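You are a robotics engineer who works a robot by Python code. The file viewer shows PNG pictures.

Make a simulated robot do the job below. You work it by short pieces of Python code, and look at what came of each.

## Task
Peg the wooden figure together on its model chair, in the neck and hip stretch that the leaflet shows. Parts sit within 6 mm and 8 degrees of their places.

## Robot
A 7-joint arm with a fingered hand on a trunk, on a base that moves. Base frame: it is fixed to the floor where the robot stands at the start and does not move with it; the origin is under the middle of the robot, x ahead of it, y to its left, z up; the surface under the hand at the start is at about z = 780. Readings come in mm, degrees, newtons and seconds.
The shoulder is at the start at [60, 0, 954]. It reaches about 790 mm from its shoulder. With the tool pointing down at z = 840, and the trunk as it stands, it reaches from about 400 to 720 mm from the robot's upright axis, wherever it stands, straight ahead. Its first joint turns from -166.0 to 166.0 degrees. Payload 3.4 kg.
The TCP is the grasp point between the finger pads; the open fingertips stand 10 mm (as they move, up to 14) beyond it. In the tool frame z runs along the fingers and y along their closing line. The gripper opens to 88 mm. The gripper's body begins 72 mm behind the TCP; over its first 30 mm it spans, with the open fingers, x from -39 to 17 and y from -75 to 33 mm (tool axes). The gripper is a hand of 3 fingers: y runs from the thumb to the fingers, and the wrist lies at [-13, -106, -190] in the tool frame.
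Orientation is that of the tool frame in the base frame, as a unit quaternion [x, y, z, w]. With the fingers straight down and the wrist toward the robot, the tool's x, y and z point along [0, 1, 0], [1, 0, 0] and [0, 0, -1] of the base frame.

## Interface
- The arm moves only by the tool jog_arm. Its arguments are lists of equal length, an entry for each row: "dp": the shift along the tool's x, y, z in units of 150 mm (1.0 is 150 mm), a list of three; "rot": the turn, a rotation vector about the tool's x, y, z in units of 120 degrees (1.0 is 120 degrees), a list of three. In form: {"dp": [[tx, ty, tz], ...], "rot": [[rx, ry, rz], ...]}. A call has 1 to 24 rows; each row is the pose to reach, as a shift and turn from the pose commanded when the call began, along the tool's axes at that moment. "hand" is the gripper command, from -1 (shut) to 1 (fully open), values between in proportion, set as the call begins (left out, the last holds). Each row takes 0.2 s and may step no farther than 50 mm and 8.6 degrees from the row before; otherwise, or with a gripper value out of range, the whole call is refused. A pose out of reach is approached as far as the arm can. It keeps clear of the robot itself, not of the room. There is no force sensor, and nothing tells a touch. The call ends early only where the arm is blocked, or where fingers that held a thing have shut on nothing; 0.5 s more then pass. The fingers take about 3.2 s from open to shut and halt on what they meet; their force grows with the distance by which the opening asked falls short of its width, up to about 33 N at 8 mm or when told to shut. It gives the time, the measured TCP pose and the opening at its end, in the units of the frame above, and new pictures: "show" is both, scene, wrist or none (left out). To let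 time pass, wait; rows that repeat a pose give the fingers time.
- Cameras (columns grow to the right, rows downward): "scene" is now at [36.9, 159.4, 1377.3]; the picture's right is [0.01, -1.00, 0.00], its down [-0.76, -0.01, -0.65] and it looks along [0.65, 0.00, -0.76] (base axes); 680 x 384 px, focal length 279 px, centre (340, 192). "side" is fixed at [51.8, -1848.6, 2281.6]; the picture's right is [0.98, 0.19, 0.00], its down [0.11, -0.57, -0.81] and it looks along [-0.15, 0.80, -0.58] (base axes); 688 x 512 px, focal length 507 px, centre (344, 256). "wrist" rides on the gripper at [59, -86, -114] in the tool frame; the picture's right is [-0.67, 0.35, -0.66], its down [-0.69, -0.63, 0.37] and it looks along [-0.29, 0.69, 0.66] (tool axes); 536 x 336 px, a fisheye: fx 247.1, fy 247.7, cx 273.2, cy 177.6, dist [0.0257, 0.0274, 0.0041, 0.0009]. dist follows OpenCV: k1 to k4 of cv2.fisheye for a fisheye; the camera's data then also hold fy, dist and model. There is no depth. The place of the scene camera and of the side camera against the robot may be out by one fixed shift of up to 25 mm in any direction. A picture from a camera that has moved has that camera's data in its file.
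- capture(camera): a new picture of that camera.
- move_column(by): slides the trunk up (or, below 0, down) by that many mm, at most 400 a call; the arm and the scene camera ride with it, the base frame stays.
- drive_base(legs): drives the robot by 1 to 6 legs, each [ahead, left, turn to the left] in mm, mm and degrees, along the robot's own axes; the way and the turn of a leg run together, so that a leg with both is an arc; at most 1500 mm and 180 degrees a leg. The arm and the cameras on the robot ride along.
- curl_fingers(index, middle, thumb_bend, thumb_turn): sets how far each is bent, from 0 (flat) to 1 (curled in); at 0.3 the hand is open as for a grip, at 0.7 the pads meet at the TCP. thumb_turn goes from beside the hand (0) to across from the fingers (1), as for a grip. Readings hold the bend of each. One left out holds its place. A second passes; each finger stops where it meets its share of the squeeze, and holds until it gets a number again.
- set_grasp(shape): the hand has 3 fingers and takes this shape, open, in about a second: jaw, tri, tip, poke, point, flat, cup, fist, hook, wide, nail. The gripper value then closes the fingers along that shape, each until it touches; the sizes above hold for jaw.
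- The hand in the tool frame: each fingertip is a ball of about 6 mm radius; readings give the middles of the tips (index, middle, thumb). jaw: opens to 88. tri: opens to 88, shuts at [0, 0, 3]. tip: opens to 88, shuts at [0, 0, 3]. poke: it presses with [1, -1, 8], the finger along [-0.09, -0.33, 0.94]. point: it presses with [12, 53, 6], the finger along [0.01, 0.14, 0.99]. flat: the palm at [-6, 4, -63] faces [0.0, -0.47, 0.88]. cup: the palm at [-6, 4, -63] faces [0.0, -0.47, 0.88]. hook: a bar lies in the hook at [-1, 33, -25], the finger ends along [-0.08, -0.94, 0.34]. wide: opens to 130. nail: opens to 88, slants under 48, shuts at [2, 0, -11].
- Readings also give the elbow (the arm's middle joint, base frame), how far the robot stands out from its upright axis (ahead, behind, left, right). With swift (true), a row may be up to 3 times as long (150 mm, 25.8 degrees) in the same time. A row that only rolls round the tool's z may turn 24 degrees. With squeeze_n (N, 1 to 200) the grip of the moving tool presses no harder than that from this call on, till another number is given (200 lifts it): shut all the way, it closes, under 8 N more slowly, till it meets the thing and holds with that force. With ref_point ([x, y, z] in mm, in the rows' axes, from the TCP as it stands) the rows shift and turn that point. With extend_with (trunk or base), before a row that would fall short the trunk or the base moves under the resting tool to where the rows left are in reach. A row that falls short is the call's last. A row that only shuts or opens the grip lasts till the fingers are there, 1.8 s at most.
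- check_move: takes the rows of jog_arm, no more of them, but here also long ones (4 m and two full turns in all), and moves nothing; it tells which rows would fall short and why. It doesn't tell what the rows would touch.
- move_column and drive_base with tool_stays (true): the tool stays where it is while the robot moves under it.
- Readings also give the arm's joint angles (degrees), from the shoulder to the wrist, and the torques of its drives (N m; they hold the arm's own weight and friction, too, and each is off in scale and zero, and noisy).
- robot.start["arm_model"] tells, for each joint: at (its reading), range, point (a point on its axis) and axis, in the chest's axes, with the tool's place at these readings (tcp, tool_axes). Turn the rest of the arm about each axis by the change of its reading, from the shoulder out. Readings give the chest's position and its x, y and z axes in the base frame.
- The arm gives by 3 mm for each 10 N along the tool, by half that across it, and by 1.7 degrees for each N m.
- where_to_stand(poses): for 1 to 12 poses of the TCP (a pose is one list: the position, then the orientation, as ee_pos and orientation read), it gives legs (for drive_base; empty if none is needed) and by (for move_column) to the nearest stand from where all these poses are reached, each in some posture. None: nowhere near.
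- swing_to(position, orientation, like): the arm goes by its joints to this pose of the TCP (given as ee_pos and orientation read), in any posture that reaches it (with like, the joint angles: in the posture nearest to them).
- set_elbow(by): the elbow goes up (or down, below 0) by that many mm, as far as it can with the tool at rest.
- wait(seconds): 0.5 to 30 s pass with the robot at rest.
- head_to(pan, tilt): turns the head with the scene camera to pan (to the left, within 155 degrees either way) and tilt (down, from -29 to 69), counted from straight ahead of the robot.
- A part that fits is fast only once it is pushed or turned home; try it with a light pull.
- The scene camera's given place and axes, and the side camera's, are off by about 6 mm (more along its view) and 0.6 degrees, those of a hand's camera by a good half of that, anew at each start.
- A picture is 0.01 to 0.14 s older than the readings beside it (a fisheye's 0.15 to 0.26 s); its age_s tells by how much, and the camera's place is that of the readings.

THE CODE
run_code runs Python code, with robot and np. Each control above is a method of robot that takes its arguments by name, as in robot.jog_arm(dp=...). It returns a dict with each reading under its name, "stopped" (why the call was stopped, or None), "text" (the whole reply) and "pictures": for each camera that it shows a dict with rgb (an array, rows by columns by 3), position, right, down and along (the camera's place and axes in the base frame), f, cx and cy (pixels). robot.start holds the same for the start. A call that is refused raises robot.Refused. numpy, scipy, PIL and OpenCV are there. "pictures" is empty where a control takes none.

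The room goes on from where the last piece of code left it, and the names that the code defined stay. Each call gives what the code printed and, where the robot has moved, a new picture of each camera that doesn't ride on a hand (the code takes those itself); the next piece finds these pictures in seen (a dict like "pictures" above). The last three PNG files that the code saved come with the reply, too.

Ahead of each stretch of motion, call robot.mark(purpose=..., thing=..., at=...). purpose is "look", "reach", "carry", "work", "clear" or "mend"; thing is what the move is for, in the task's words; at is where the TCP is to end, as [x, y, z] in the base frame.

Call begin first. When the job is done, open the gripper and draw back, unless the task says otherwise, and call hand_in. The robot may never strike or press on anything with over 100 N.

Request:
begin()

```text
The code runs in /workdir/runs/start0.
t: 0.0
ee_pos: [465.3, 4.6, 1092.9]
orientation: [0.707, 0.707, -0.001, 0.0]
finger_gap: 87.4
shape: jaw
bend: [0.3, 0.3, 0.3, 0.97]
fingertips: [[5.1, 48.6, 2.6], [-8.5, 50.5, 3.3], [-0.6, -49.9, 0.6]]
joint angles: [-2.9, -8.8, -4.1, 93.0, 0.2, 58.8, -1.4]
joint torques: [0.12, -5.15, -0.24, -4.86, 0.05, -0.44, 0.02]
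elbow: [55.6, -3.1, 1220.3]
trunk travel left (down, up): [-427.0, 163.0]
robot x, y, heading: [-2.1, 0.7, -0.1]
stands out: [529.0, 245.0, 237.0, 236.0]
chest position: [-0.7, 1.1, 953.9]
chest axes: [[1.0, 0.0, 0.0005], [0.0, 1.0, -0.0005], [-0.0005, 0.0005, 1.0]]
head pan, tilt: [0.4, 49.5]
at 0 s; pictures: scene, side
```

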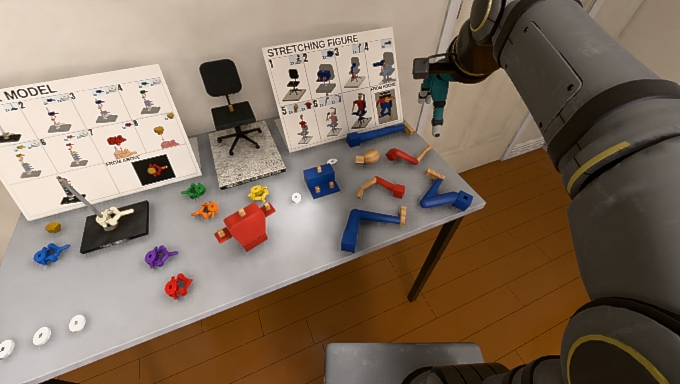

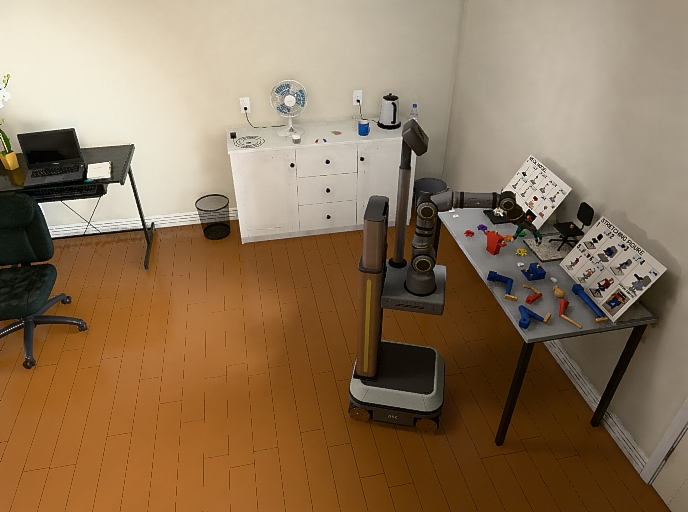

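```python
from PIL import Image
import cv2, os
print(robot.start.keys())
for k,v in robot.start.items():
    if k not in('pictures',): print(k, v)
def save(img,name,scale=1,box=None):
    im=Image.fromarray(np.asarray(img).astype(np.uint8))
    if box: im=im.crop(box)
    if scale!=1: im=im.resize((int(im.width*scale),int(im.height*scale)),Image.LANCZOS)
    im.save(name)
r=robot.capture(camera='wrist')
w0=r['pictures']['wrist']
print({k:v for k,v in w0.items() if k!='rgb'})
s0=robot.start['pictures']['scene']
print({k:v for k,v in s0.items() if k!='rgb'})
save(w0['rgb'],'w.png',2)
save(s0['rgb'],'s1.png',6,(250,20,420,160))
save(s0['rgb'],'s2.png',4,(190,110,500,270))
```

```text
dict_keys(['stopped', 'text', 't', 'ee_pos', 'orientation', 'finger_gap', 'shape', 'bend', 'fingertips', 'joint angles', 'joint torques', 'elbow', 'trunk travel left (down, up)', 'robot x, y, heading', 'stands out', 'chest position', 'chest axes', 'head pan, tilt', 'pictures', 'arm_model'])
stopped None
text t: 0.0
ee_pos: [465.3, 4.6, 1092.9]
orientation: [0.707, 0.707, -0.001, 0.0]
finger_gap: 87.4
shape: jaw
bend: [0.3, 0.3, 0.3, 0.97]
fingertips: [[5.1, 48.6, 2.6], [-8.5, 50.5, 3.3], [-0.6, -49.9, 0.6]]
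joint angles: [-2.9, -8.8, -4.1, 93.0, 0.2, 58.8, -1.4]
joint torques: [0.12, -5.15, -0.24, -4.86, 0.05, -0.44, 0.02]
elbow: [55.6, -3.1, 1220.3]
trunk travel left (down, up): [-427.0, 163.0]
robot x, y, heading: [-2.1, 0.7, -0.1]
stands out: [529.0, 245.0, 237.0, 236.0]
chest position: [-0.7, 1.1, 953.9]
chest axes: [[1.0, 0.0, 0.0005], [0.0, 1.0, -0.0005], [-0.0005, 0.0005, 1.0]]
head pan, tilt: [0.4, 49.5]
t 0.0
ee_pos [465.3, 4.6, 1092.9]
orientation [0.707, 0.707, -0.001, 0.0]
finger_gap 87.4
shape jaw
bend [0.3, 0.3, 0.3, 0.97]
fingertips [[5.1, 48.6, 2.6], [-8.5, 50.5, 3.3], [-0.6, -49.9, 0.6]]
joint angles [-2.9, -8.8, -4.1, 93.0, 0.2, 58.8, -1.4]
joint torques [0.12, -5.15, -0.24, -4.86, 0.05, -0.44, 0.02]
elbow [55.6, -3.1, 1220.3]
trunk travel left (down, up) [-427.0, 163.0]
robot x, y, heading [-2.1, 0.7, -0.1]
stands out [529.0, 245.0, 237.0, 236.0]
chest position [-0.7, 1.1, 953.9]
chest axes [[1.0, 0.0, 0.0005], [0.0, 1.0, -0.0005], [-0.0005, 0.0005, 1.0]]
head pan, tilt [0.4, 49.5]
arm_model {'at': [-2.93, -8.77, -4.11, 92.97, 0.21, 58.79, -1.38], 'range': [[-164.0, 164.0], [-84.0, 118.0], [-147.0, 147.0], [2.0, 147.0], [-164.0, 164.0], [-115.0, 115.0], [-172.0, 172.0]], 'point': [[60.4, -0.4, -153.2], [60.5, -0.5, 0.3], [48.6, -1.2, 77.5], [54.8, -3.4, 262.9], [150.2, -5.8, 306.9], [360.4, -10.2, 328.1], [402.5, -10.1, 272.1]], 'axis': [[-0.0005, 0.0005, -1.0], [-0.0511, 0.9987, 0.0006], [-0.1518, -0.0083, 0.9884], [0.0197, 0.9997, 0.0114], [0.9948, -0.0208, 0.1002], [0.0194, 0.9997, 0.015], [0.6014, 0.0004, -0.799]], 'slides': [False, False, False, False, False, False, False], 'tcp': [466.2, 2.6, 138.2], 'tool_axes': [[0.0001, 1.0, 0.0005], [1.0, -0.0001, -0.0005], [-0.0005, 0.0005, -1.0]]}
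{'position': array([ 379.3,   63.7, 1204.7]), 'right': array([ 0.3467, -0.6696,  0.6568]), 'down': array([-0.6303, -0.6849, -0.3654]), 'along': array([ 0.6946, -0.2874, -0.6595]), 'f': 247.1, 'cx': 273.2, 'cy': 177.6, 'fy': 247.7, 'dist': array([0.0257, 0.0274, 0.0041, 0.0009]), 'model': 'fisheye', 'age_s': 0.196}
{'position': array([  36.9,  159.4, 1377.3]), 'right': array([ 7.2e-03, -1.0e+00,  5.0e-04]), 'down': array([-0.7598, -0.0058, -0.6502]), 'along': array([ 0.6502,  0.0042, -0.7598]), 'f': 278.7, 'cx': 340.0, 'cy': 192.0, 'age_s': 0.044}
at 0 s; pictures: w.png, s1.png, s2.png
```

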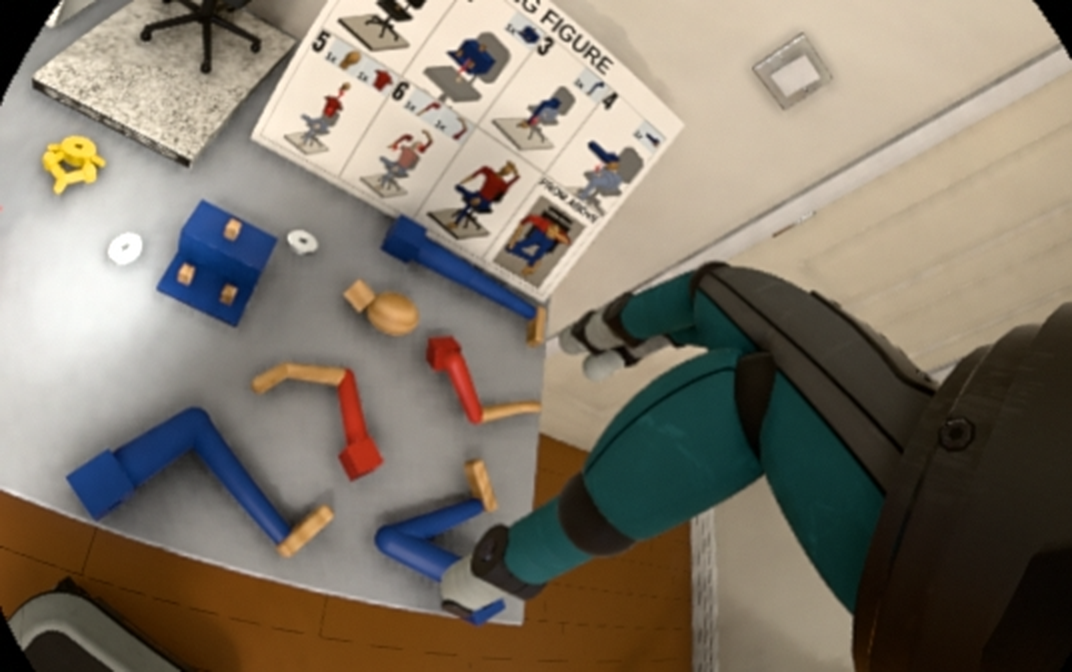

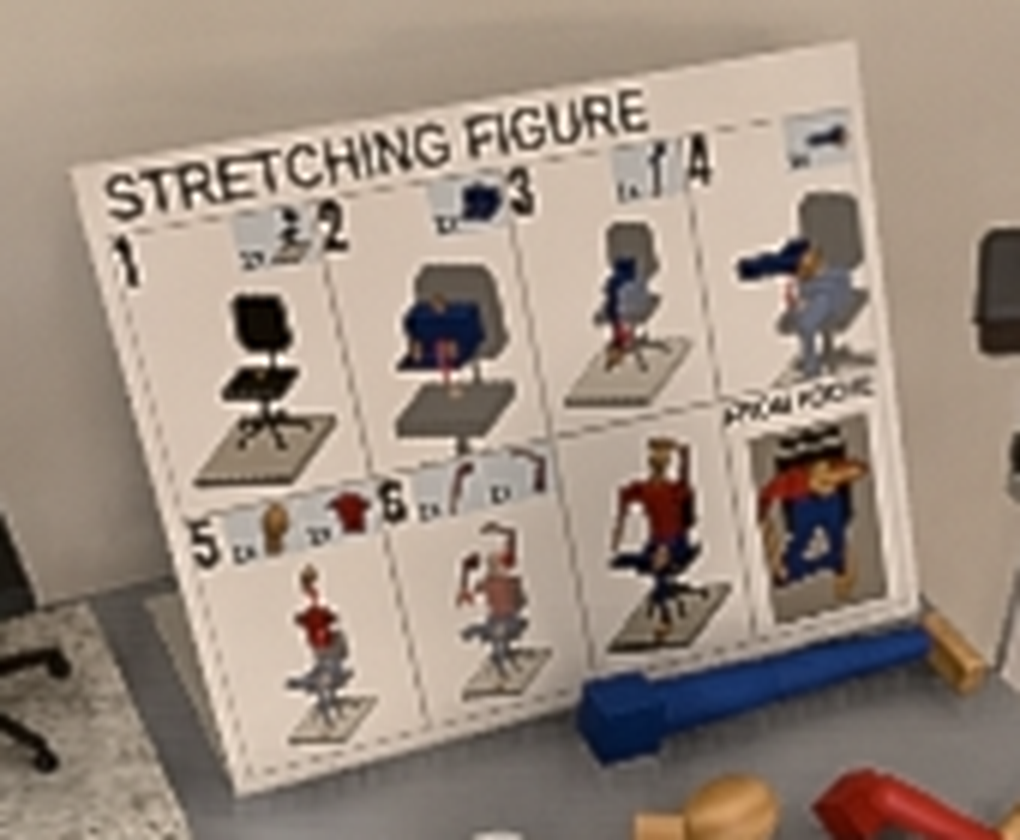

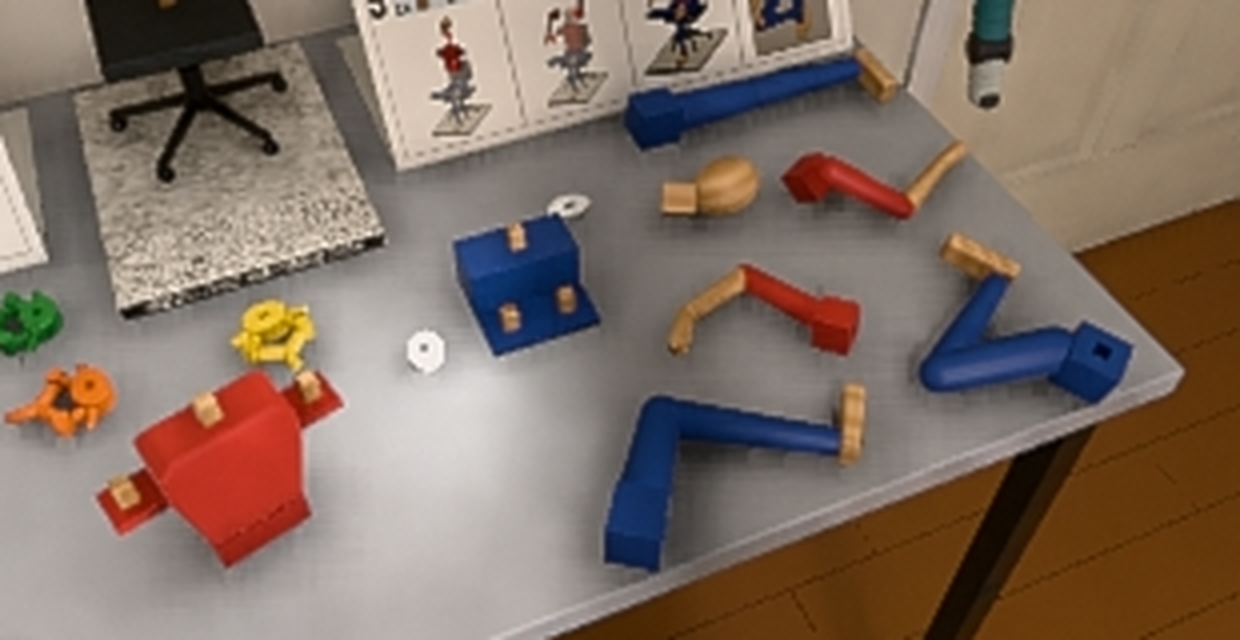

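```python
from scipy.spatial.transform import Rotation as Rot, Slerp
np.set_printoptions(precision=2,suppress=True,linewidth=150)
def camR(c): return np.stack([c['right'],c['down'],c['along']],1).astype(float)
def Kof(c): return np.array([[c['f'],0,c['cx']],[0,c.get('fy',c['f']),c['cy']],[0,0,1.]])
def ray(c,u,v):
    x=(u-c['cx'])/c['f']; y=(v-c['cy'])/c.get('fy',c['f'])
    if c.get('model')=='fisheye':
        td=np.hypot(x,y); k=c['dist']; t=td
        for i in range(20):
            t2=t*t
            f=t*(1+k[0]*t2+k[1]*t2**2+k[2]*t2**3+k[3]*t2**4)-td
            df=1+3*k[0]*t2+5*k[1]*t2**2+7*k[2]*t2**3+9*k[3]*t2**4
            t-=f/df
        s=np.sin(t)/td if td>1e-9 else 1
        d=np.array([x*s,y*s,np.cos(t)])
    else:
        d=np.array([x,y,1.]); d/=np.linalg.norm(d)
    return camR(c)@d
def proj(c,P):
    P=np.atleast_2d(np.asarray(P,float)); q=(P-c['position'])@camR(c)
    if c.get('model')=='fisheye':
        r=np.hypot(q[:,0],q[:,1]); t=np.arctan2(r,q[:,2]); k=c['dist']; t2=t*t
        td=t*(1+k[0]*t2+k[1]*t2**2+k[2]*t2**3+k[3]*t2**4); s=td/np.maximum(r,1e-9)
        x=q[:,0]*s;y=q[:,1]*s
    else:
        x=q[:,0]/q[:,2]; y=q[:,1]/q[:,2]
    return np.stack([x*c['f']+c['cx'],y*c.get('fy',c['f'])+c['cy']],1)
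def onz(c,u,v,z):
    d=ray(c,u,v); p=np.array(c['position'],float); return p+d*(z-p[2])/d[2]
def tri(obs):
    A=np.zeros((3,3));b=np.zeros(3)
    for c,u,v in obs:
        d=ray(c,u,v); M=np.eye(3)-np.outer(d,d); A+=M; b+=M@c['position']
    P=np.linalg.solve(A,b)
    return P,[np.round(proj(c,P)[0]-[u,v],1) for c,u,v in obs]
def S2(x,y): return (s0,190+x/4-.5,110+y/4-.5)
def W2(x,y): return (w0,x/2-.5,y/2-.5)
pts={'pelvis top peg':(S2(517,232),W2(233,227)),'peg L':(S2(510,312),W2(186,272)),'peg R':(S2(566,293),W2(228,292)),
'pel corner FL':(S2(497,354),W2(158,290)),'pel corner FR':(S2(599,320),W2(236,325)),'washer':(S2(426,349),W2(126,247)),
'table corner':(S2(1183,371),W2(523,624)),'plate corner':(S2(384,235),W2(189,160)),'head':(S2(728,185),W2(393,314)),'leaf BL':(S2(400,170),W2(252,138)),'leaf BR':(S2(853,48),W2(545,302)),
'leaf TR':((s0,250+853/6,20+42/6),W2(683,124))}
for k,o in pts.items(): print(k,*tri(o))
for k,(u,v) in {'torso':(255,240),'table edge L':(40,384),'plate FL':(221,187),'plate BL':(209,133),'plate BR':(264,121),'chair base':(240,136)}.items(): print(k,onz(s0,u,v,780))
sd=robot.start['pictures']['side']
save(sd['rgb'],'sd.png',5,(430,140,688,360))
save(s0['rgb'],'s1.png',7,(180,50,300,200))
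```

```text
pelvis top peg [624.07 225.89 801.63] [array([-0. , -0.1]), array([0. , 0.1])]
peg L [574.09 229.57 768.75] [array([0.1, 0.1]), array([-0. , -0.2])]
peg R [590.63 188.67 770.87] [array([0.3, 0.2]), array([-0.1, -0.6])]
pel corner FL [548.36 238.45 751.84] [array([0.1, 0.1]), array([-0. , -0.2])]
pel corner FR [582.07 164.16 750.63] [array([0.4, 0.2]), array([-0.1, -0.6])]
washer [551.69 290.86 754.25] [array([-0.1, -0.2]), array([0. , 0.4])]
table corner [ 521.55 -243.72  772.69] [array([ 1.3, -0.4]), array([-1.4, -0.6])]
plate corner [664.72 336.17 759.26] [array([-0.2, -0.4]), array([-0.1,  0.7])]
head [715.44  59.7  764.67] [array([0.6, 0.4]), array([-0.1, -1. ])]
leaf BL [767.91 339.4  735.76] [array([-0.1, -0.3]), array([-0.1,  0.5])]
leaf BR [1048.87 -111.79  660.84] [array([1.8, 0.6]), array([-0.9, -2. ])]
leaf TR [1044.14  -10.97 1038.73] [array([ 2.1, -1.4]), array([-2.7, -0.9])]
torso [391.16 370.52 780.  ]
table edge L [ 95.73 691.63 780.  ]
plate FL [564.29 503.63 780.  ]
plate BL [812.01 615.7  780.  ]
plate BR [882.96 439.18 780.  ]
chair base [796.45 505.04 780.  ]
at 0 s; pictures: sd.png, s1.png
```

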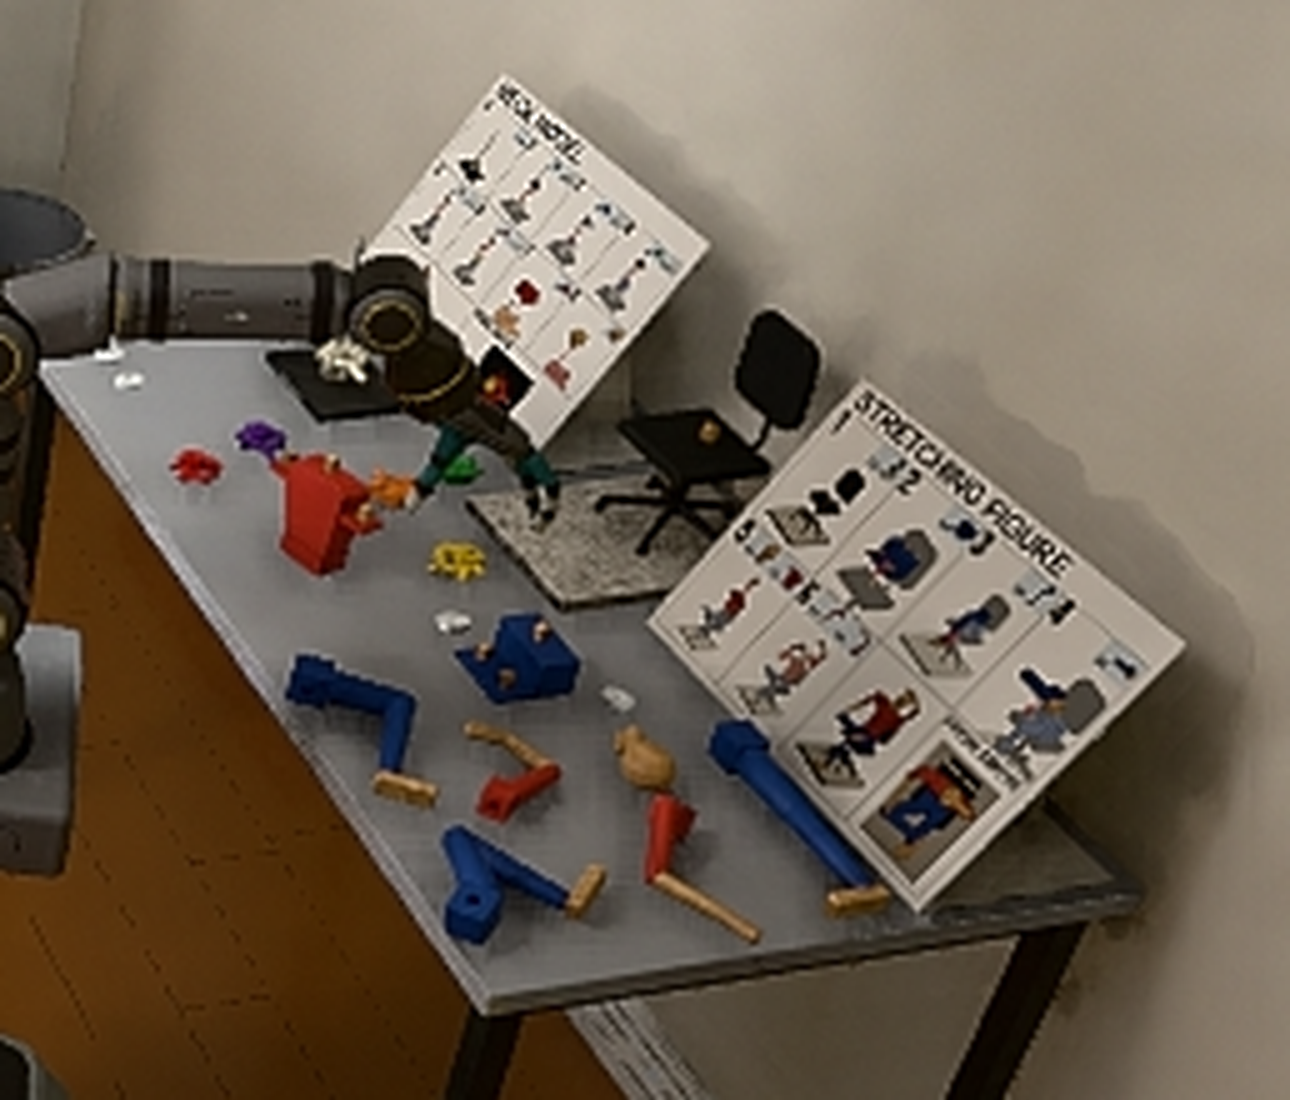

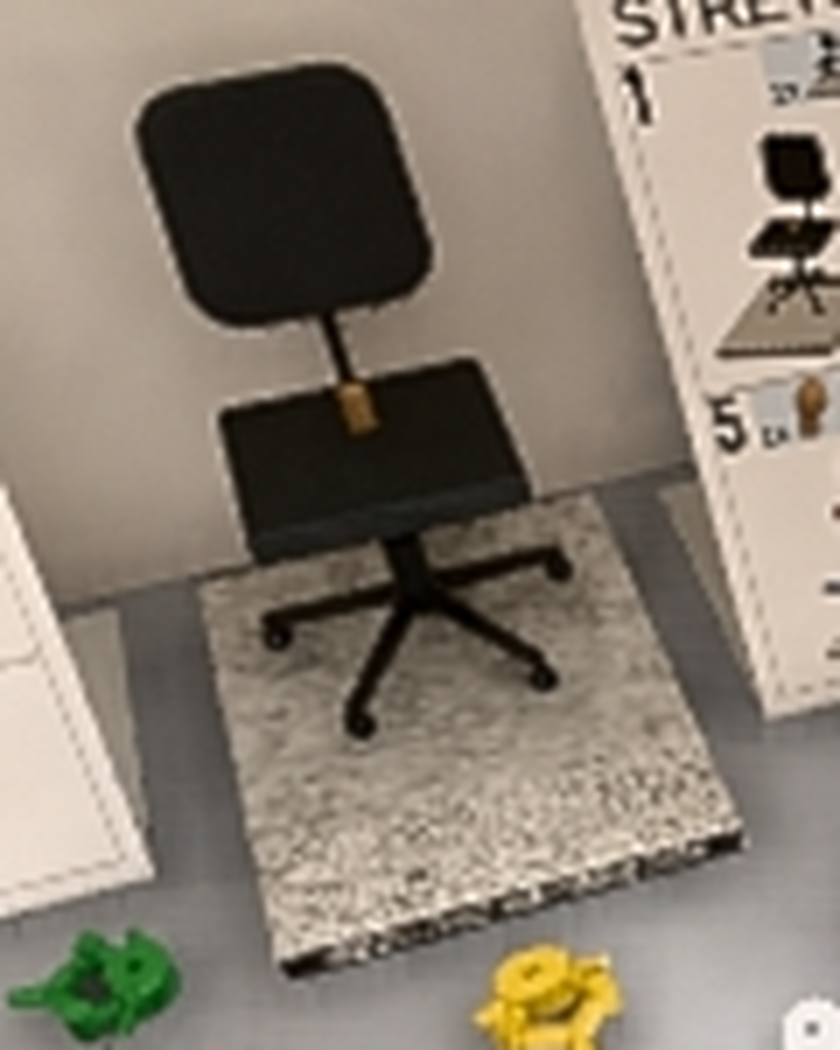

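```python
from PIL import ImageDraw
def show(c,name,box=None,scale=4,pts=None,lines=None,grid=True,gamma=1.0,img=None):
    a=np.asarray(c['rgb'] if img is None else img).astype(float)
    if gamma!=1: a=255*(a/255)**gamma
    H,W=a.shape[:2]
    if box is None: box=(0,0,W,H)
    box=[int(b) for b in box]
    im=Image.fromarray(a.clip(0,255).astype(np.uint8)).crop(box)
    im=im.resize((int(im.width*scale),int(im.height*scale)),Image.BICUBIC)
    d=ImageDraw.Draw(im)
    T=lambda p:((p[0]+.5-box[0])*scale,(p[1]+.5-box[1])*scale)
    if grid:
        st=10 if scale>=5 else (20 if scale>=3 else 50)
        for u in range((box[0]//st+1)*st,box[2],st):
            x=T((u,0))[0]; d.line([(x,0),(x,7)],fill=(0,255,0)); d.text((x+2,6),str(u),fill=(0,255,0))
        for v in range((box[1]//st+1)*st,box[3],st):
            y=T((0,v))[1]; d.line([(0,y),(7,y)],fill=(0,255,0)); d.text((9,y-5),str(v),fill=(0,255,0))
    if lines is not None:
        for L in lines:
            col=L[2] if len(L)>2 else (0,255,0)
            q=proj(c,np.linspace(L[0],L[1],8)); d.line([T(p) for p in q],fill=col)
    if pts is not None:
        for p in proj(c,pts):
            x,y=T(p); d.ellipse([x-2,y-2,x+2,y+2],outline=(255,0,255))
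    im.save(name)
ls=[]
for z in (700,760):
    q=[[-150,-100,z],[150,-100,z],[150,100,z],[-150,100,z]]
    ls+=[(q[i],q[(i+1)%4]) for i in range(4)]
ls+=[([0,0,0],[0,0,1400],(255,255,0))]
show(sd,'sd.png',(330,110,560,450),3,pts=[[60,0,954],[55.6,-3,1220],[465,4.6,1093],[521,-244,772]],lines=ls)
def SD(x,y): return (sd,430+x/5-.5,140+y/5-.5)
print(tri([SD(487,1000),W2(523,624)]),tri([SD(487,1000),S2(1183,371)]))
print(tri([SD(541,625),W2(233,227)]),tri([SD(541,625),S2(517,232)]))
print(tri([SD(708,424),(s0,180+352/7-.5,50+388/7-.5)]))
print(tri([SD(40,366),(s0,0,300)]))
```

```text
(array([ 512.36, -236.04,  788.08]), [array([ 1.2, -0.1]), array([-1.1,  1.9])]) (array([ 509.93, -232.45,  783.86]), [array([ 0.3, -0.1]), array([0.2, 0.3])])
(array([583.5 , 199.14, 865.94]), [array([ 0.3, -0.2]), array([-0.3,  1. ])]) (array([586.04, 222.26, 844.62]), [array([-0.7,  0.6]), array([-0.4, -1.6])])
(array([760.56, 488.26, 926.11]), [array([-0.4,  0.7]), array([-0.6, -1.3])])
(array([146.47, 673.05, 880.26]), [array([ 9.2, -9.3]), array([23. , 38.4])])
at 0 s; pictures: sd.png
```

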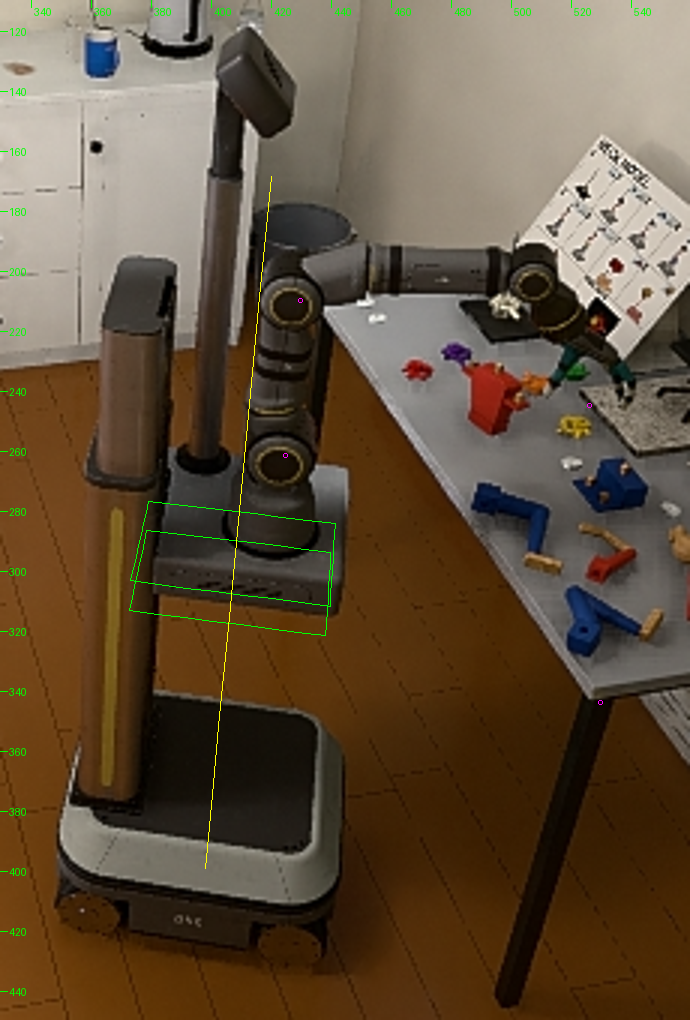

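```python
import pickle,time
PICS={'s0':s0,'w0':w0,'sd0':sd}
ST=dict(robot.start); 
def note_state(r):
    global ST
    if 'ee_pos' in r: ST={k:v for k,v in r.items() if k!='pictures'}
w0['st']={k:v for k,v in robot.start.items() if k!='pictures'}; s0['st']=w0['st']
def snap(tag,cams=('wrist','scene')):
    for cam in cams:
        r=robot.capture(camera=cam); c=r['pictures'][cam]; c['st']=dict(ST)
        PICS[{'wrist':'w','scene':'s','side':'sd'}[cam]+str(tag)]=c
    pickle.dump(PICS,open('pics.pkl','wb'))
robot.mark(purpose='reach',thing='pelvis of the wooden figure',at=[557,190,1093])
r=robot.drive_base(legs=[[131,-33,24.1]]); note_state(r); print(r['text'])
snap(1,('wrist','scene','side'))
print({k:v for k,v in PICS['w1'].items() if k not in('rgb','st')})
print({k:v for k,v in PICS['s1'].items() if k not in('rgb','st')})
show(PICS['w1'],'w.png',scale=2.5)
show(PICS['s1'],'s.png',scale=2)
```

```text
t: 1.7
ee_pos: [557.0, 188.0, 1092.4]
orientation: [0.544, 0.839, 0.001, 0.001]
finger_gap: 87.7
shape: jaw
bend: [0.3, 0.3, 0.3, 0.97]
fingertips: [[5.1, 48.6, 2.6], [-8.5, 50.5, 3.3], [-0.6, -49.9, 0.6]]
joint angles: [-2.9, -8.8, -4.1, 93.0, 0.1, 58.8, -1.3]
joint torques: [0.28, -5.33, -0.24, -4.81, 0.03, -0.52, 0.0]
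elbow: [184.4, 13.3, 1220.5]
trunk travel left (down, up): [-427.0, 163.0]
robot x, y, heading: [133.7, -4.7, 24.3]
stands out: [529.0, 278.0, 277.0, 269.0]
chest position: [132.7, -5.5, 953.9]
chest axes: [[0.913, 0.408, 0.0008], [-0.408, 0.913, -0.0007], [-0.001, 0.0003, 1.0]]
head pan, tilt: [0.4, 49.5]
{'position': array([ 454.5,  207.3, 1206.1]), 'right': array([ 0.59, -0.47,  0.66]), 'down': array([-0.29, -0.88, -0.37]), 'along': array([ 0.75,  0.02, -0.66]), 'f': 247.1, 'cx': 273.2, 'cy': 177.6, 'fy': 247.7, 'dist': array([0.03, 0.03, 0.  , 0.  ]), 'model': 'fisheye', 'age_s': 0.197}
{'position': array([ 102.1,  155.1, 1377.2]), 'right': array([ 0.41, -0.91,  0.  ]), 'down': array([-0.69, -0.32, -0.65]), 'along': array([ 0.59,  0.27, -0.76]), 'f': 278.7, 'cx': 340.0, 'cy': 192.0, 'age_s': 0.045}
at 2 s; pictures: scene, side, w.png, s.png
```

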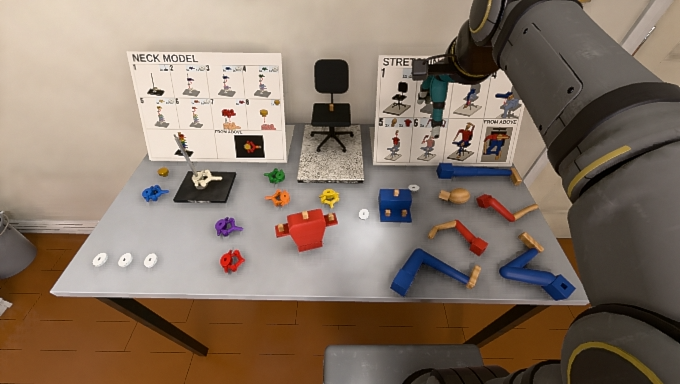

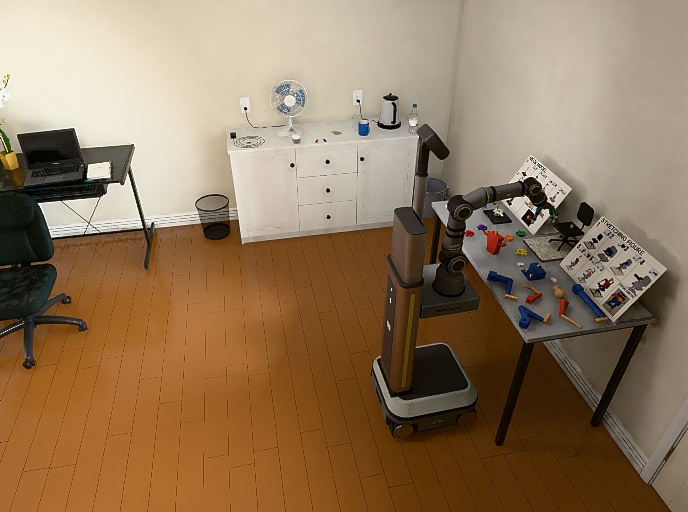

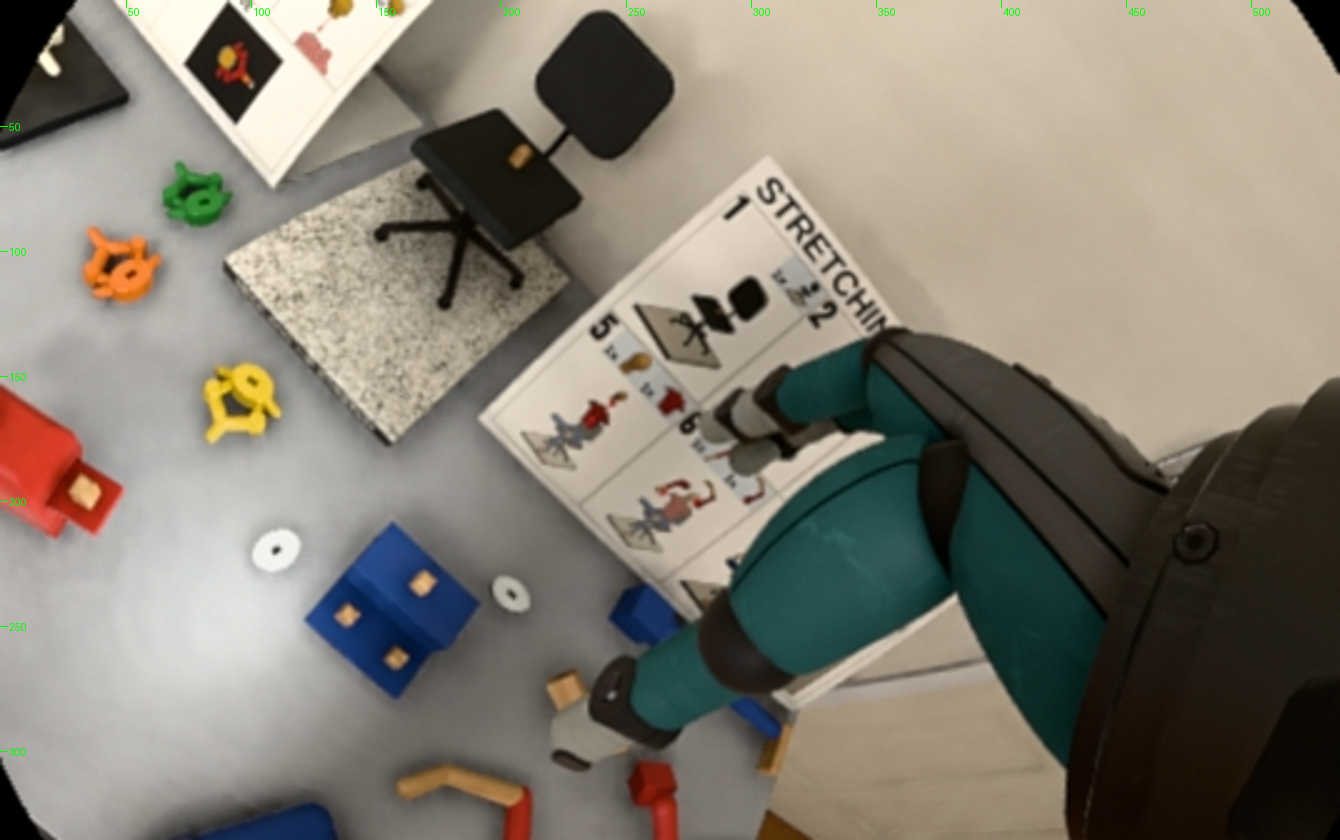

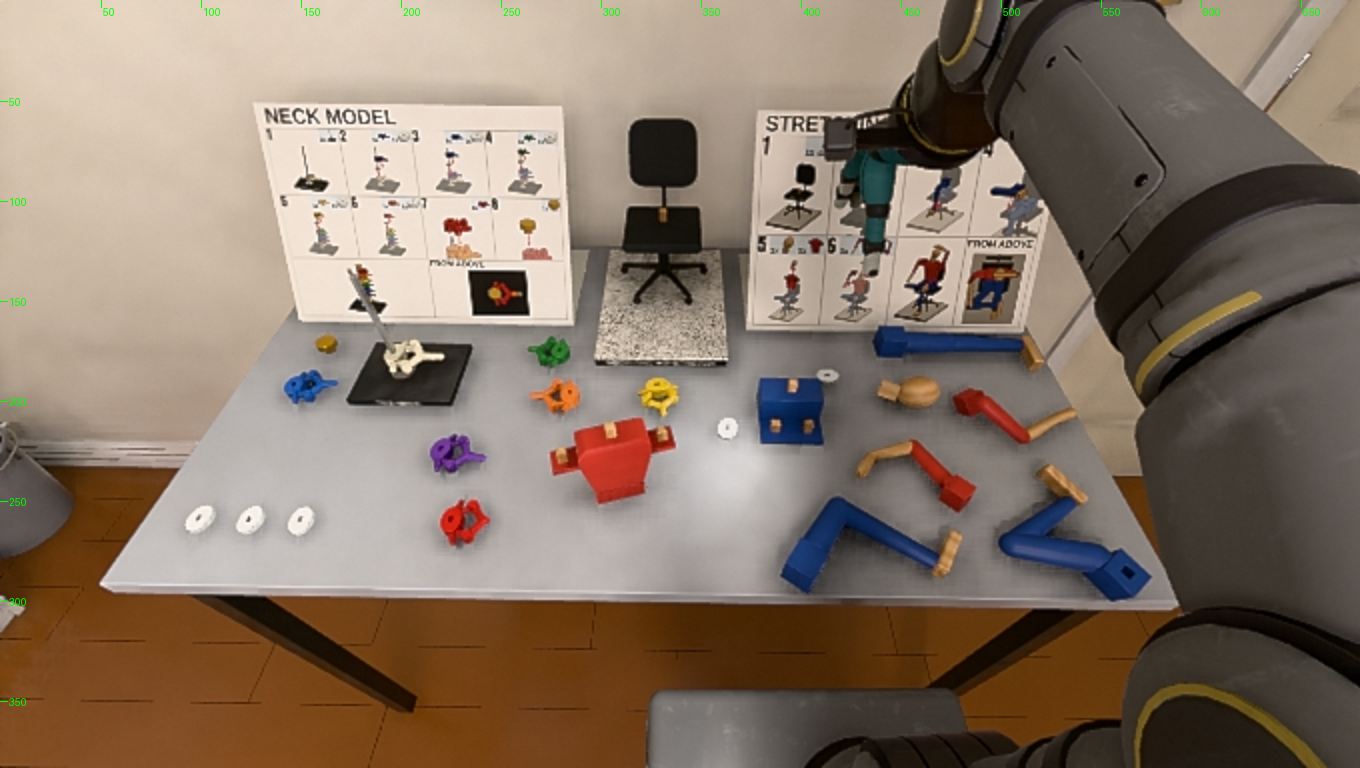

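```python
lib='''
import numpy as np
from scipy.spatial.transform import Rotation as Rot, Slerp
from scipy.optimize import least_squares
def H(R=None,p=None):
    T=np.eye(4)
    if R is not None: T[:3,:3]=R
    if p is not None: T[:3,3]=p
    return T
def Rx(a): return Rot.from_euler('x',a,degrees=True).as_matrix()
def Ry(a): return Rot.from_euler('y',a,degrees=True).as_matrix()
def Rz(a): return Rot.from_euler('z',a,degrees=True).as_matrix()
def Rv(v): return Rot.from_rotvec(np.radians(v)).as_matrix()
def rv(R): return np.degrees(Rot.from_matrix(R[:3,:3]).as_rotvec())
inv=np.linalg.inv
def unit(v): v=np.asarray(v,float); return v/np.linalg.norm(v)
def ap(T,P): return np.asarray(P,float)@T[:3,:3].T+T[:3,3]
def V2T(v): return H(Rv(v[3:6]),v[:3])
def T2V(T): return np.r_[T[:3,3],rv(T)]
BT=H(Rz(24.0)); TB=inv(BT)
def Rzy(z,y):
    z=unit(z); y=np.asarray(y,float); y=unit(y-z*(y@z)); return np.stack([np.cross(y,z),y,z],1)
'''
open('lib0.py','w').write(lib); exec(lib)
def toT(c):
    if c.get('inT'): return c
    for k in('position','right','down','along'): c[k]=TB[:3,:3]@np.array(c[k],float)
    c['inT']=True; c['T_given']=H(camR(c),c['position']); return c
for c in PICS.values(): toT(c)
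def pose(st=None):
    st=st or ST
    return TB@H(Rot.from_quat(st['orientation']).as_matrix(),st['ee_pos'])
def chest(st=None):
    st=st or ST
    return TB@H(Rot.from_matrix(np.array(st['chest axes']).T).as_matrix(),st['chest position'])
def snap(tag,cams=('wrist','scene')):
    for cam in cams:
        r=robot.capture(camera=cam); c=toT(r['pictures'][cam]); c['st']=dict(ST)
        PICS[{'wrist':'w','scene':'s','side':'sd'}[cam]+str(tag)]=c
    pickle.dump(PICS,open('pics.pkl','wb'))
AM=robot.start['arm_model']
q0=np.array(AM['at']); QP=np.array(AM['point']); QA=np.array([unit(a) for a in AM['axis']]); QR=np.array(AM['range'])
T0=H(Rot.from_matrix(np.array(AM['tool_axes']).T).as_matrix(),AM['tcp'])
def rod(a,t):
    K=np.array([[0,-a[2],a[1]],[a[2],0,-a[0]],[-a[1],a[0],0]]); return np.eye(3)+np.sin(t)*K+(1-np.cos(t))*K@K
def fk(q,C=None,full=False):
    T=np.eye(4) if C is None else C.copy(); P=[];A=[]
    for i in range(7):
        P.append(ap(T,QP[i])); A.append(T[:3,:3]@QA[i])
        R=rod(QA[i],np.radians(q[i]-q0[i])); T=T@H(R,QP[i]-R@QP[i])
    T=T@T0
    return (T,np.array(P),np.array(A)) if full else T
for k in('w0','w1'):
    c=PICS[k]; print(T2V(inv(pose(c['st']))@c['T_given']), T2V(inv(pose(c['st']))@fk(c['st']['joint angles'],chest(c['st']))))
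print(pose(),chest())
print(ap(inv(T0),QP), QA@T0[:3,:3])
w1=PICS['w1'];s1=PICS['s1']
def W1(x,y): return (w1,x/2.5-.5,y/2.5-.5)
def S1(x,y): return (s1,x/2-.5,y/2-.5)
for k,o in {'pelvis top peg':(W1(425,581),W2(233,227)),'peg L':(W1(347,615),W2(186,272)),'pel FL':(W1(305,619),W2(158,290)),'pel FR':(W1(398,698),W2(236,325)),'washer':(W1(276,550),W2(126,247)),'washer2':(W1(511,594),W2(301,241)),'plate':(W1(391,441),W2(189,160)),'leafBL':(W1(478,418),W2(252,138)),'leafBR':(W1(790,710),W2(545,302))}.items(): print(k,*tri(o))
```

```text
[  58.94  -86.16 -111.76  -41.69   47.    130.86] [-1.01 -0.04  0.6  -0.07  0.06  0.01]
[  59.38  -85.39 -113.97  -41.54   46.73  130.77] [-1.33 -0.4  -0.03  0.15 -0.04  0.1 ]
[[  -0.      1.      0.    585.31]
 [   1.      0.     -0.    -54.81]
 [  -0.      0.     -1.   1092.4 ]
 [   0.      0.      0.      1.  ]] [[  1.    -0.    -0.   118.99]
 [  0.     1.     0.   -59.  ]
 [  0.    -0.     1.   953.9 ]
 [  0.     0.     0.     1.  ]]
[[  -3.19 -405.65  291.6 ]
 [  -3.21 -405.63  138.1 ]
 [  -3.87 -417.57   60.91]
 [  -5.98 -411.46 -124.5 ]
 [  -8.35 -316.08 -168.55]
 [ -12.72 -105.89 -189.85]
 [ -12.64  -63.77 -133.87]] [[-0.   -0.    1.  ]
 [ 1.   -0.05 -0.  ]
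 [-0.01 -0.15 -0.99]
 [ 1.    0.02 -0.01]
 [-0.02  0.99 -0.1 ]
 [ 1.    0.02 -0.01]
 [ 0.    0.6   0.8 ]]
pelvis top peg [642.05 -49.39 828.42] [array([0.9, 0.1]), array([-0.8,  0.1])]
peg L [600.35 -27.   797.1 ] [array([1.2, 0.2]), array([-1.1,  0.1])]
pel FL [584.6   -8.5  775.76] [array([1.2, 0.2]), array([-1.1,  0.1])]
pel FR [580.43 -87.12 783.89] [array([0.6, 0.2]), array([-0.6,  0. ])]
washer [604.28  34.29 785.6 ] [array([1.5, 0.3]), array([-1.4,  0.1])]
washer2 [ 693.86 -112.33  786.19] [array([0.3, 0.1]), array([-0.3, -0.1])]
plate [719.18  29.17 790.33] [array([0.6, 0.2]), array([-0.6, -0. ])]
leafBL [799.91  -8.14 775.3 ] [array([1. , 0.1]), array([-1. ,  0.1])]
leafBR [ 787.51 -435.1   779.06] [array([ 1.1, -0. ]), array([-1. ,  0.3])]
at 2 s; pictures: none, as the robot has not moved
```

```python
TC0=V2T([59.1,-85.9,-113.3,-41.6,46.87,130.8])
print(tri([W1(768,156),S1(758,110)]),tri([W1(478,418),S1(746,330)]),tri([W1(524,150),S1(662,210)]))
print(tri([S1(758,110),(s0,250+70/6-.5,20+167/6-.5),SD(863,377)]),tri([W1(768,156),SD(863,377)]),tri([W2(683,124),SD(1186,642)]))
handpoly=np.array([(700,430),(790,365),(890,325),(1020,365),(1170,480),(1340,380),(1340,840),(1060,840),(1060,770),(950,595),(800,690),(660,750),(560,770),(550,720),(600,660),(690,625),(730,580),(800,480),(730,470)])/2.5
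HM=np.zeros((336,536),np.uint8); cv2.fillPoly(HM,[handpoly.astype(np.int32)],1)
def setcam(c,T):
    c['position']=T[:3,3].copy(); c['right']=T[:3,0].copy(); c['down']=T[:3,1].copy(); c['along']=T[:3,2].copy(); return c
def camT(c): return H(camR(c),c['position'])
def vcam(Ttool):
    c={k:w1[k] for k in('f','fy','cx','cy','dist','model','rgb')}; return setcam(c,Ttool@TC0)
def ik(T,q,C,it=60,tol=0.3):
    q=np.array(q,float)
    for i in range(it):
        Tq,P,A=fk(q,C,True)
        e=np.r_[T[:3,3]-Tq[:3,3],np.radians(rv(T[:3,:3]@Tq[:3,:3].T))*200]
        if np.linalg.norm(e)<tol: break
        J=np.vstack([np.cross(A,Tq[:3,3]-P).T,A.T*200])
        for rep in range(2):
            dq=np.degrees(J.T@np.linalg.solve(J@J.T+25*np.eye(6),e))
            bad=((q<=QR[:,0]+1e-6)&(dq<0))|((q>=QR[:,1]-1e-6)&(dq>0))
            if not bad.any(): break
            J[:,bad]=0
        m=np.abs(dq).max()
        if m>20: dq*=20/m
        q=np.clip(q+dq,QR[:,0],QR[:,1])
    return q,np.linalg.norm(e)
CMD=pose()
def interp(Ta,Tb,s):
    return H(Ta[:3,:3]@Rv(rv(Ta[:3,:3].T@Tb[:3,:3])*s),Ta[:3,3]*(1-s)+Tb[:3,3]*s)
def path(ways,start=None,step=40,ang=7.5):
    cur=CMD if start is None else start; out=[]
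    for w in ways:
        st,an=step,ang
        if isinstance(w,tuple): w,st=w[0],w[1]; an=min(ang,max(1.5,st*0.4))
        n=int(max(1,np.ceil(np.linalg.norm(w[:3,3]-cur[:3,3])/st-1e-6),np.ceil(np.linalg.norm(rv(cur[:3,:3].T@w[:3,:3]))/an-1e-6)))
        out+=[interp(cur,w,(i+1)/n) for i in range(n)]; cur=w
    return out
def rows(Ts,start=None):
    S=inv(CMD if start is None else start)
    D=[S@T for T in Ts]
    return dict(dp=[(d[:3,3]/150).tolist() for d in D],rot=[(rv(d)/120).tolist() for d in D])
def preview(ways,q=None,C=None,start=None,pr=True):
    q=np.array(ST['joint angles']) if q is None else q; C=chest() if C is None else C
    Ts=path(ways,start); worst=0;jump=0
    for T in Ts:
        qn,e=ik(T,q,C); worst=max(worst,e); jump=max(jump,np.abs(qn-q).max()); q=qn
    if pr: print('rows',len(Ts),'worst err %.1f'%worst,'max jump %.1f'%jump,'q',q.round(0))
    return q
def err(T=None):
    T=CMD if T is None else T; M=pose()
    return np.r_[M[:3,3]-T[:3,3],rv(M[:3,:3]@T[:3,:3].T)]
def move(ways,hand=None,step=40,ang=7.5,**kw):
    global CMD
    Ts=path(ways,step=step,ang=ang)
    while Ts:
        ch,Ts=Ts[:24],Ts[24:]
        a=rows(ch)
        if hand is not None: a['hand']=hand
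        r=robot.jog_arm(**a,**kw); note_state(r); CMD=ch[-1].copy()
        if r['stopped']:
            print('STOPPED',r['stopped']); print(r['text']); break
    print('t',ST['t'],'pos',pose()[:3,3],'err',err(),'gap',ST['finger_gap'],'q',ST['joint angles'])
    return r
def chk(ways):
    ws=[w[0] if isinstance(w,tuple) else w for w in ways]
    r=robot.check_move(**rows(ws)); print(r['text']); return r
RD=Rzy([0,0,-1],[1,0,0])
```

```text
(array([1007.83,   -9.97, 1019.  ]), [array([-2.8,  0.5]), array([ 1.1, -2. ])]) (array([831.71,  -5.26, 729.23]), [array([-0.4, -1.1]), array([0.7, 0.3])]) (array([970.12, 139.02, 870.61]), [array([-0.3,  0.8]), array([-0.3, -0.6])])
(array([ 933.89,    5.08, 1049.55]), [array([-1. , -1.8]), array([ 0.4, -0.8]), array([-0.6,  1.2])]) (array([ 921.56,   -8.46, 1060.41]), [array([ 1.6, -2.3]), array([-0.4,  1. ])]) (array([ 920.96, -422.23, 1055.3 ]), [array([ 1. , -1.8]), array([-0.6,  1.2])])
at 2 s; pictures: none, as the robot has not moved
```

```python
def leaf(u,v): # u 0..1 left->right, v 0..1 bottom->top
    return np.array([797+125*v,-8-422*u,780+275*v])
LP=np.array([leaf(u,v) for u in (0.3,0.5,0.7,0.97) for v in (0.08,0.25,0.45,0.7)])
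nL=unit([-275,0,125])
def vis(c,P,m=6):
    uv=proj(c,P); ok=(uv[:,0]>m+20)&(uv[:,0]<536-m)&(uv[:,1]>m)&(uv[:,1]<336-m)
    ii=np.clip(uv.round().astype(int),0,[535,335]); return ok&(HM[ii[:,1],ii[:,0]]==0)
res=[]
for yaw in (-20,-30,-40,-50):
  for pit in (0,10,20,30):
    R=Rz(yaw)@Ry(-pit)@RD
    for x in range(640,800,20):
      for y in range(-460,-250,30):
        for z in range(860,1040,30):
            T=H(R,[x,y,z]); c=vcam(T)
            f=ap(T,[[0,62,9],[0,-57,9],[20,50,-60]]); cl=((f-leaf(0,0))@nL).min()
            if cl<60 or f[:,2].min()<870: continue
            if vis(c,LP).all(): res.append((np.linalg.norm(LP-c['position'],axis=1).mean(),yaw,pit,x,y,z,cl))
res.sort()
n=0
for r_ in res:
    T=H(Rz(r_[1])@Ry(-r_[2])@RD,r_[3:6]); q,e=ik(T,ST['joint angles'],chest())
    if e<1 and q[3]>20:
        print(np.array(r_),q.round(0)); n+=1
        if n>8: break
```

```text
[ 302.65  -40.      0.    760.   -280.   1010.     81.9 ] [ 14.  52. -15.  25.   0.  69.  20.]
[ 311.03  -40.      0.    740.   -280.   1010.    100.1 ] [ 12.  41. -15.  44.  -2.  61.  20.]
[ 311.57  -30.      0.    740.   -310.   1010.     94.46] [ 17.  45. -19.  37.  13.  63.   1.]
[ 318.77  -40.     10.    720.   -280.   1010.    122.39] [  9.  25. -14.  72. -15.  40.  29.]
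[ 320.4   -40.      0.    720.   -280.   1010.    118.31] [ 11.  34. -15.  55.  -3.  57.  19.]
[ 322.3   -50.      0.    700.   -280.   1010.    143.48] [ 11.  29. -12.  61. -14.  58.  34.]
[ 326.88  -30.     10.    720.   -280.   1010.    116.69] [  9.  24. -17.  74.   2.  37.   7.]
[ 329.95  -40.     10.    700.   -280.   1010.    140.6 ] [  9.  20. -13.  79. -17.  38.  29.]
[ 336.82  -30.     20.    700.   -280.   1010.    140.4 ] [  7.  13. -17.  92.  -9.  19.  16.]
at 2 s; pictures: none, as the robot has not moved
```

```python
LP=np.array([leaf(u,v) for u in (0.33,0.5,0.7,0.96) for v in (0.08,0.25,0.42)])
LP2=np.array([leaf(u,v) for u in (0.12,0.37,0.62,0.87) for v in (0.2,0.55,0.7)])
res=[]
for yaw in (-20,-30,-40,-50):
  for pit in (0,10,20,30):
    R=Rz(yaw)@Ry(-pit)@RD
    for x in range(640,800,20):
      for y in range(-460,-250,20):
        for z in range(880,1000,20):
            T=H(R,[x,y,z]); c=vcam(T)
            f=ap(T,[[0,62,9],[0,-57,9],[20,50,-60]]); cl=((f-leaf(0,0))@nL).min()
            if cl<55 or f[:,2].min()<880: continue
            if vis(c,LP).all(): res.append((np.linalg.norm(LP-c['position'],axis=1).mean(),yaw,pit,x,y,z,cl,vis(c,LP2).sum()))
res.sort()
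n=0
for r_ in res:
    T=H(Rz(r_[1])@Ry(-r_[2])@RD,r_[3:6]); q,e=ik(T,ST['joint angles'],chest())
    if e<1 and q[3]>20:
        print(np.array(r_),q.round(0),proj(vcam(T),[[660,-230,800],[630,-310,800]]).round().ravel()); n+=1
        if n>12: break
```

```text
[ 242.38  -50.     10.    740.   -260.    900.     65.69    6.  ] [  3.  34. -14.  78. -35.  34.  61.] [192. 362. 268. 350.]
[ 243.68  -50.      0.    720.   -280.    900.     79.75    6.  ] [  9.  36. -14.  72. -16.  42.  41.] [165. 328. 250. 326.]
[ 246.97  -50.     10.    760.   -260.    920.     55.76    8.  ] [  3.  38. -14.  68. -30.  39.  56.] [190. 381. 262. 366.]
[ 248.85  -50.      0.    740.   -280.    920.     69.82    7.  ] [  9.  40. -14.  61. -14.  49.  39.] [166. 346. 244. 341.]
[ 250.15  -40.      0.    740.   -300.    920.     62.86    6.  ] [ 11.  41. -17.  61.  -0.  44.  19.] [126. 344. 214. 357.]
[ 251.09  -50.      0.    720.   -260.    900.     79.75    6.  ] [  7.  34. -12.  74. -19.  43.  45.] [187. 320. 264. 318.]
[ 252.67  -50.     10.    720.   -260.    900.     83.9     6.  ] [  3.  30. -13.  85. -39.  33.  65.] [183. 339. 261. 333.]
[ 253.95  -40.     10.    720.   -280.    900.     76.87    6.  ] [  5.  29. -18.  86. -21.  23.  39.] [145. 341. 237. 353.]
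[ 254.4   -50.      0.    700.   -280.    900.     97.96    5.  ] [  9.  31. -13.  79. -18.  40.  42.] [158. 305. 244. 308.]
[ 255.11  -40.     10.    740.   -280.    920.     66.94    8.  ] [  6.  32. -17.  78. -17.  28.  35.] [142. 365. 229. 372.]
[ 255.46  -50.     10.    740.   -260.    920.     73.97    8.  ] [  3.  33. -14.  76. -33.  37.  59.] [181. 360. 255. 351.]
[ 256.15  -50.      0.    740.   -260.    920.     69.82    8.  ] [  8.  39. -12.  63. -17.  49.  43.] [185. 338. 258. 333.]
[ 257.8   -50.      0.    720.   -280.    920.     88.03    6.  ] [  9.  35. -13.  69. -16.  46.  40.] [159. 325. 239. 324.]
at 2 s; pictures: none, as the robot has not moved
```

```python
def mark(purpose,thing,T):
    p=T[:3,3] if np.ndim(T)==2 else np.asarray(T,float)
    robot.mark(purpose=purpose,thing=thing,at=[float(round(v,1)) for v in ap(BT,p)])
T=H(Rz(-50)@RD,[705,-280,910])
mark('look','leaflet of the stretching figure',T)
move([T]); snap(2)
show(PICS['w2'],'w.png',scale=2.5)
def rect(c,O,U,V,nu,nv):
    g=O+np.linspace(0,1,nu)[None,:,None]*U+np.linspace(0,1,nv)[:,None,None]*V
    uv=proj(c,g.reshape(-1,3)).reshape(nv,nu,2).astype(np.float32)
    return cv2.remap(np.asarray(c['rgb']),uv[...,0],uv[...,1],cv2.INTER_CUBIC)
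save(rect(PICS['w2'],leaf(0,1),leaf(1,1)-leaf(0,1),leaf(0,0)-leaf(0,1),1500,1070),'leaf.png')
```

```text
t 4.1 pos [ 703.84 -280.31  909.4 ] err [-1.16 -0.31 -0.6  -0.   -0.   -0.15] gap 87.7 q [6.6, 32.2, -17.2, 76.0, -14.1, 41.6, 39.5]
at 4 s; pictures: scene, side, w.png, leaf.png
```

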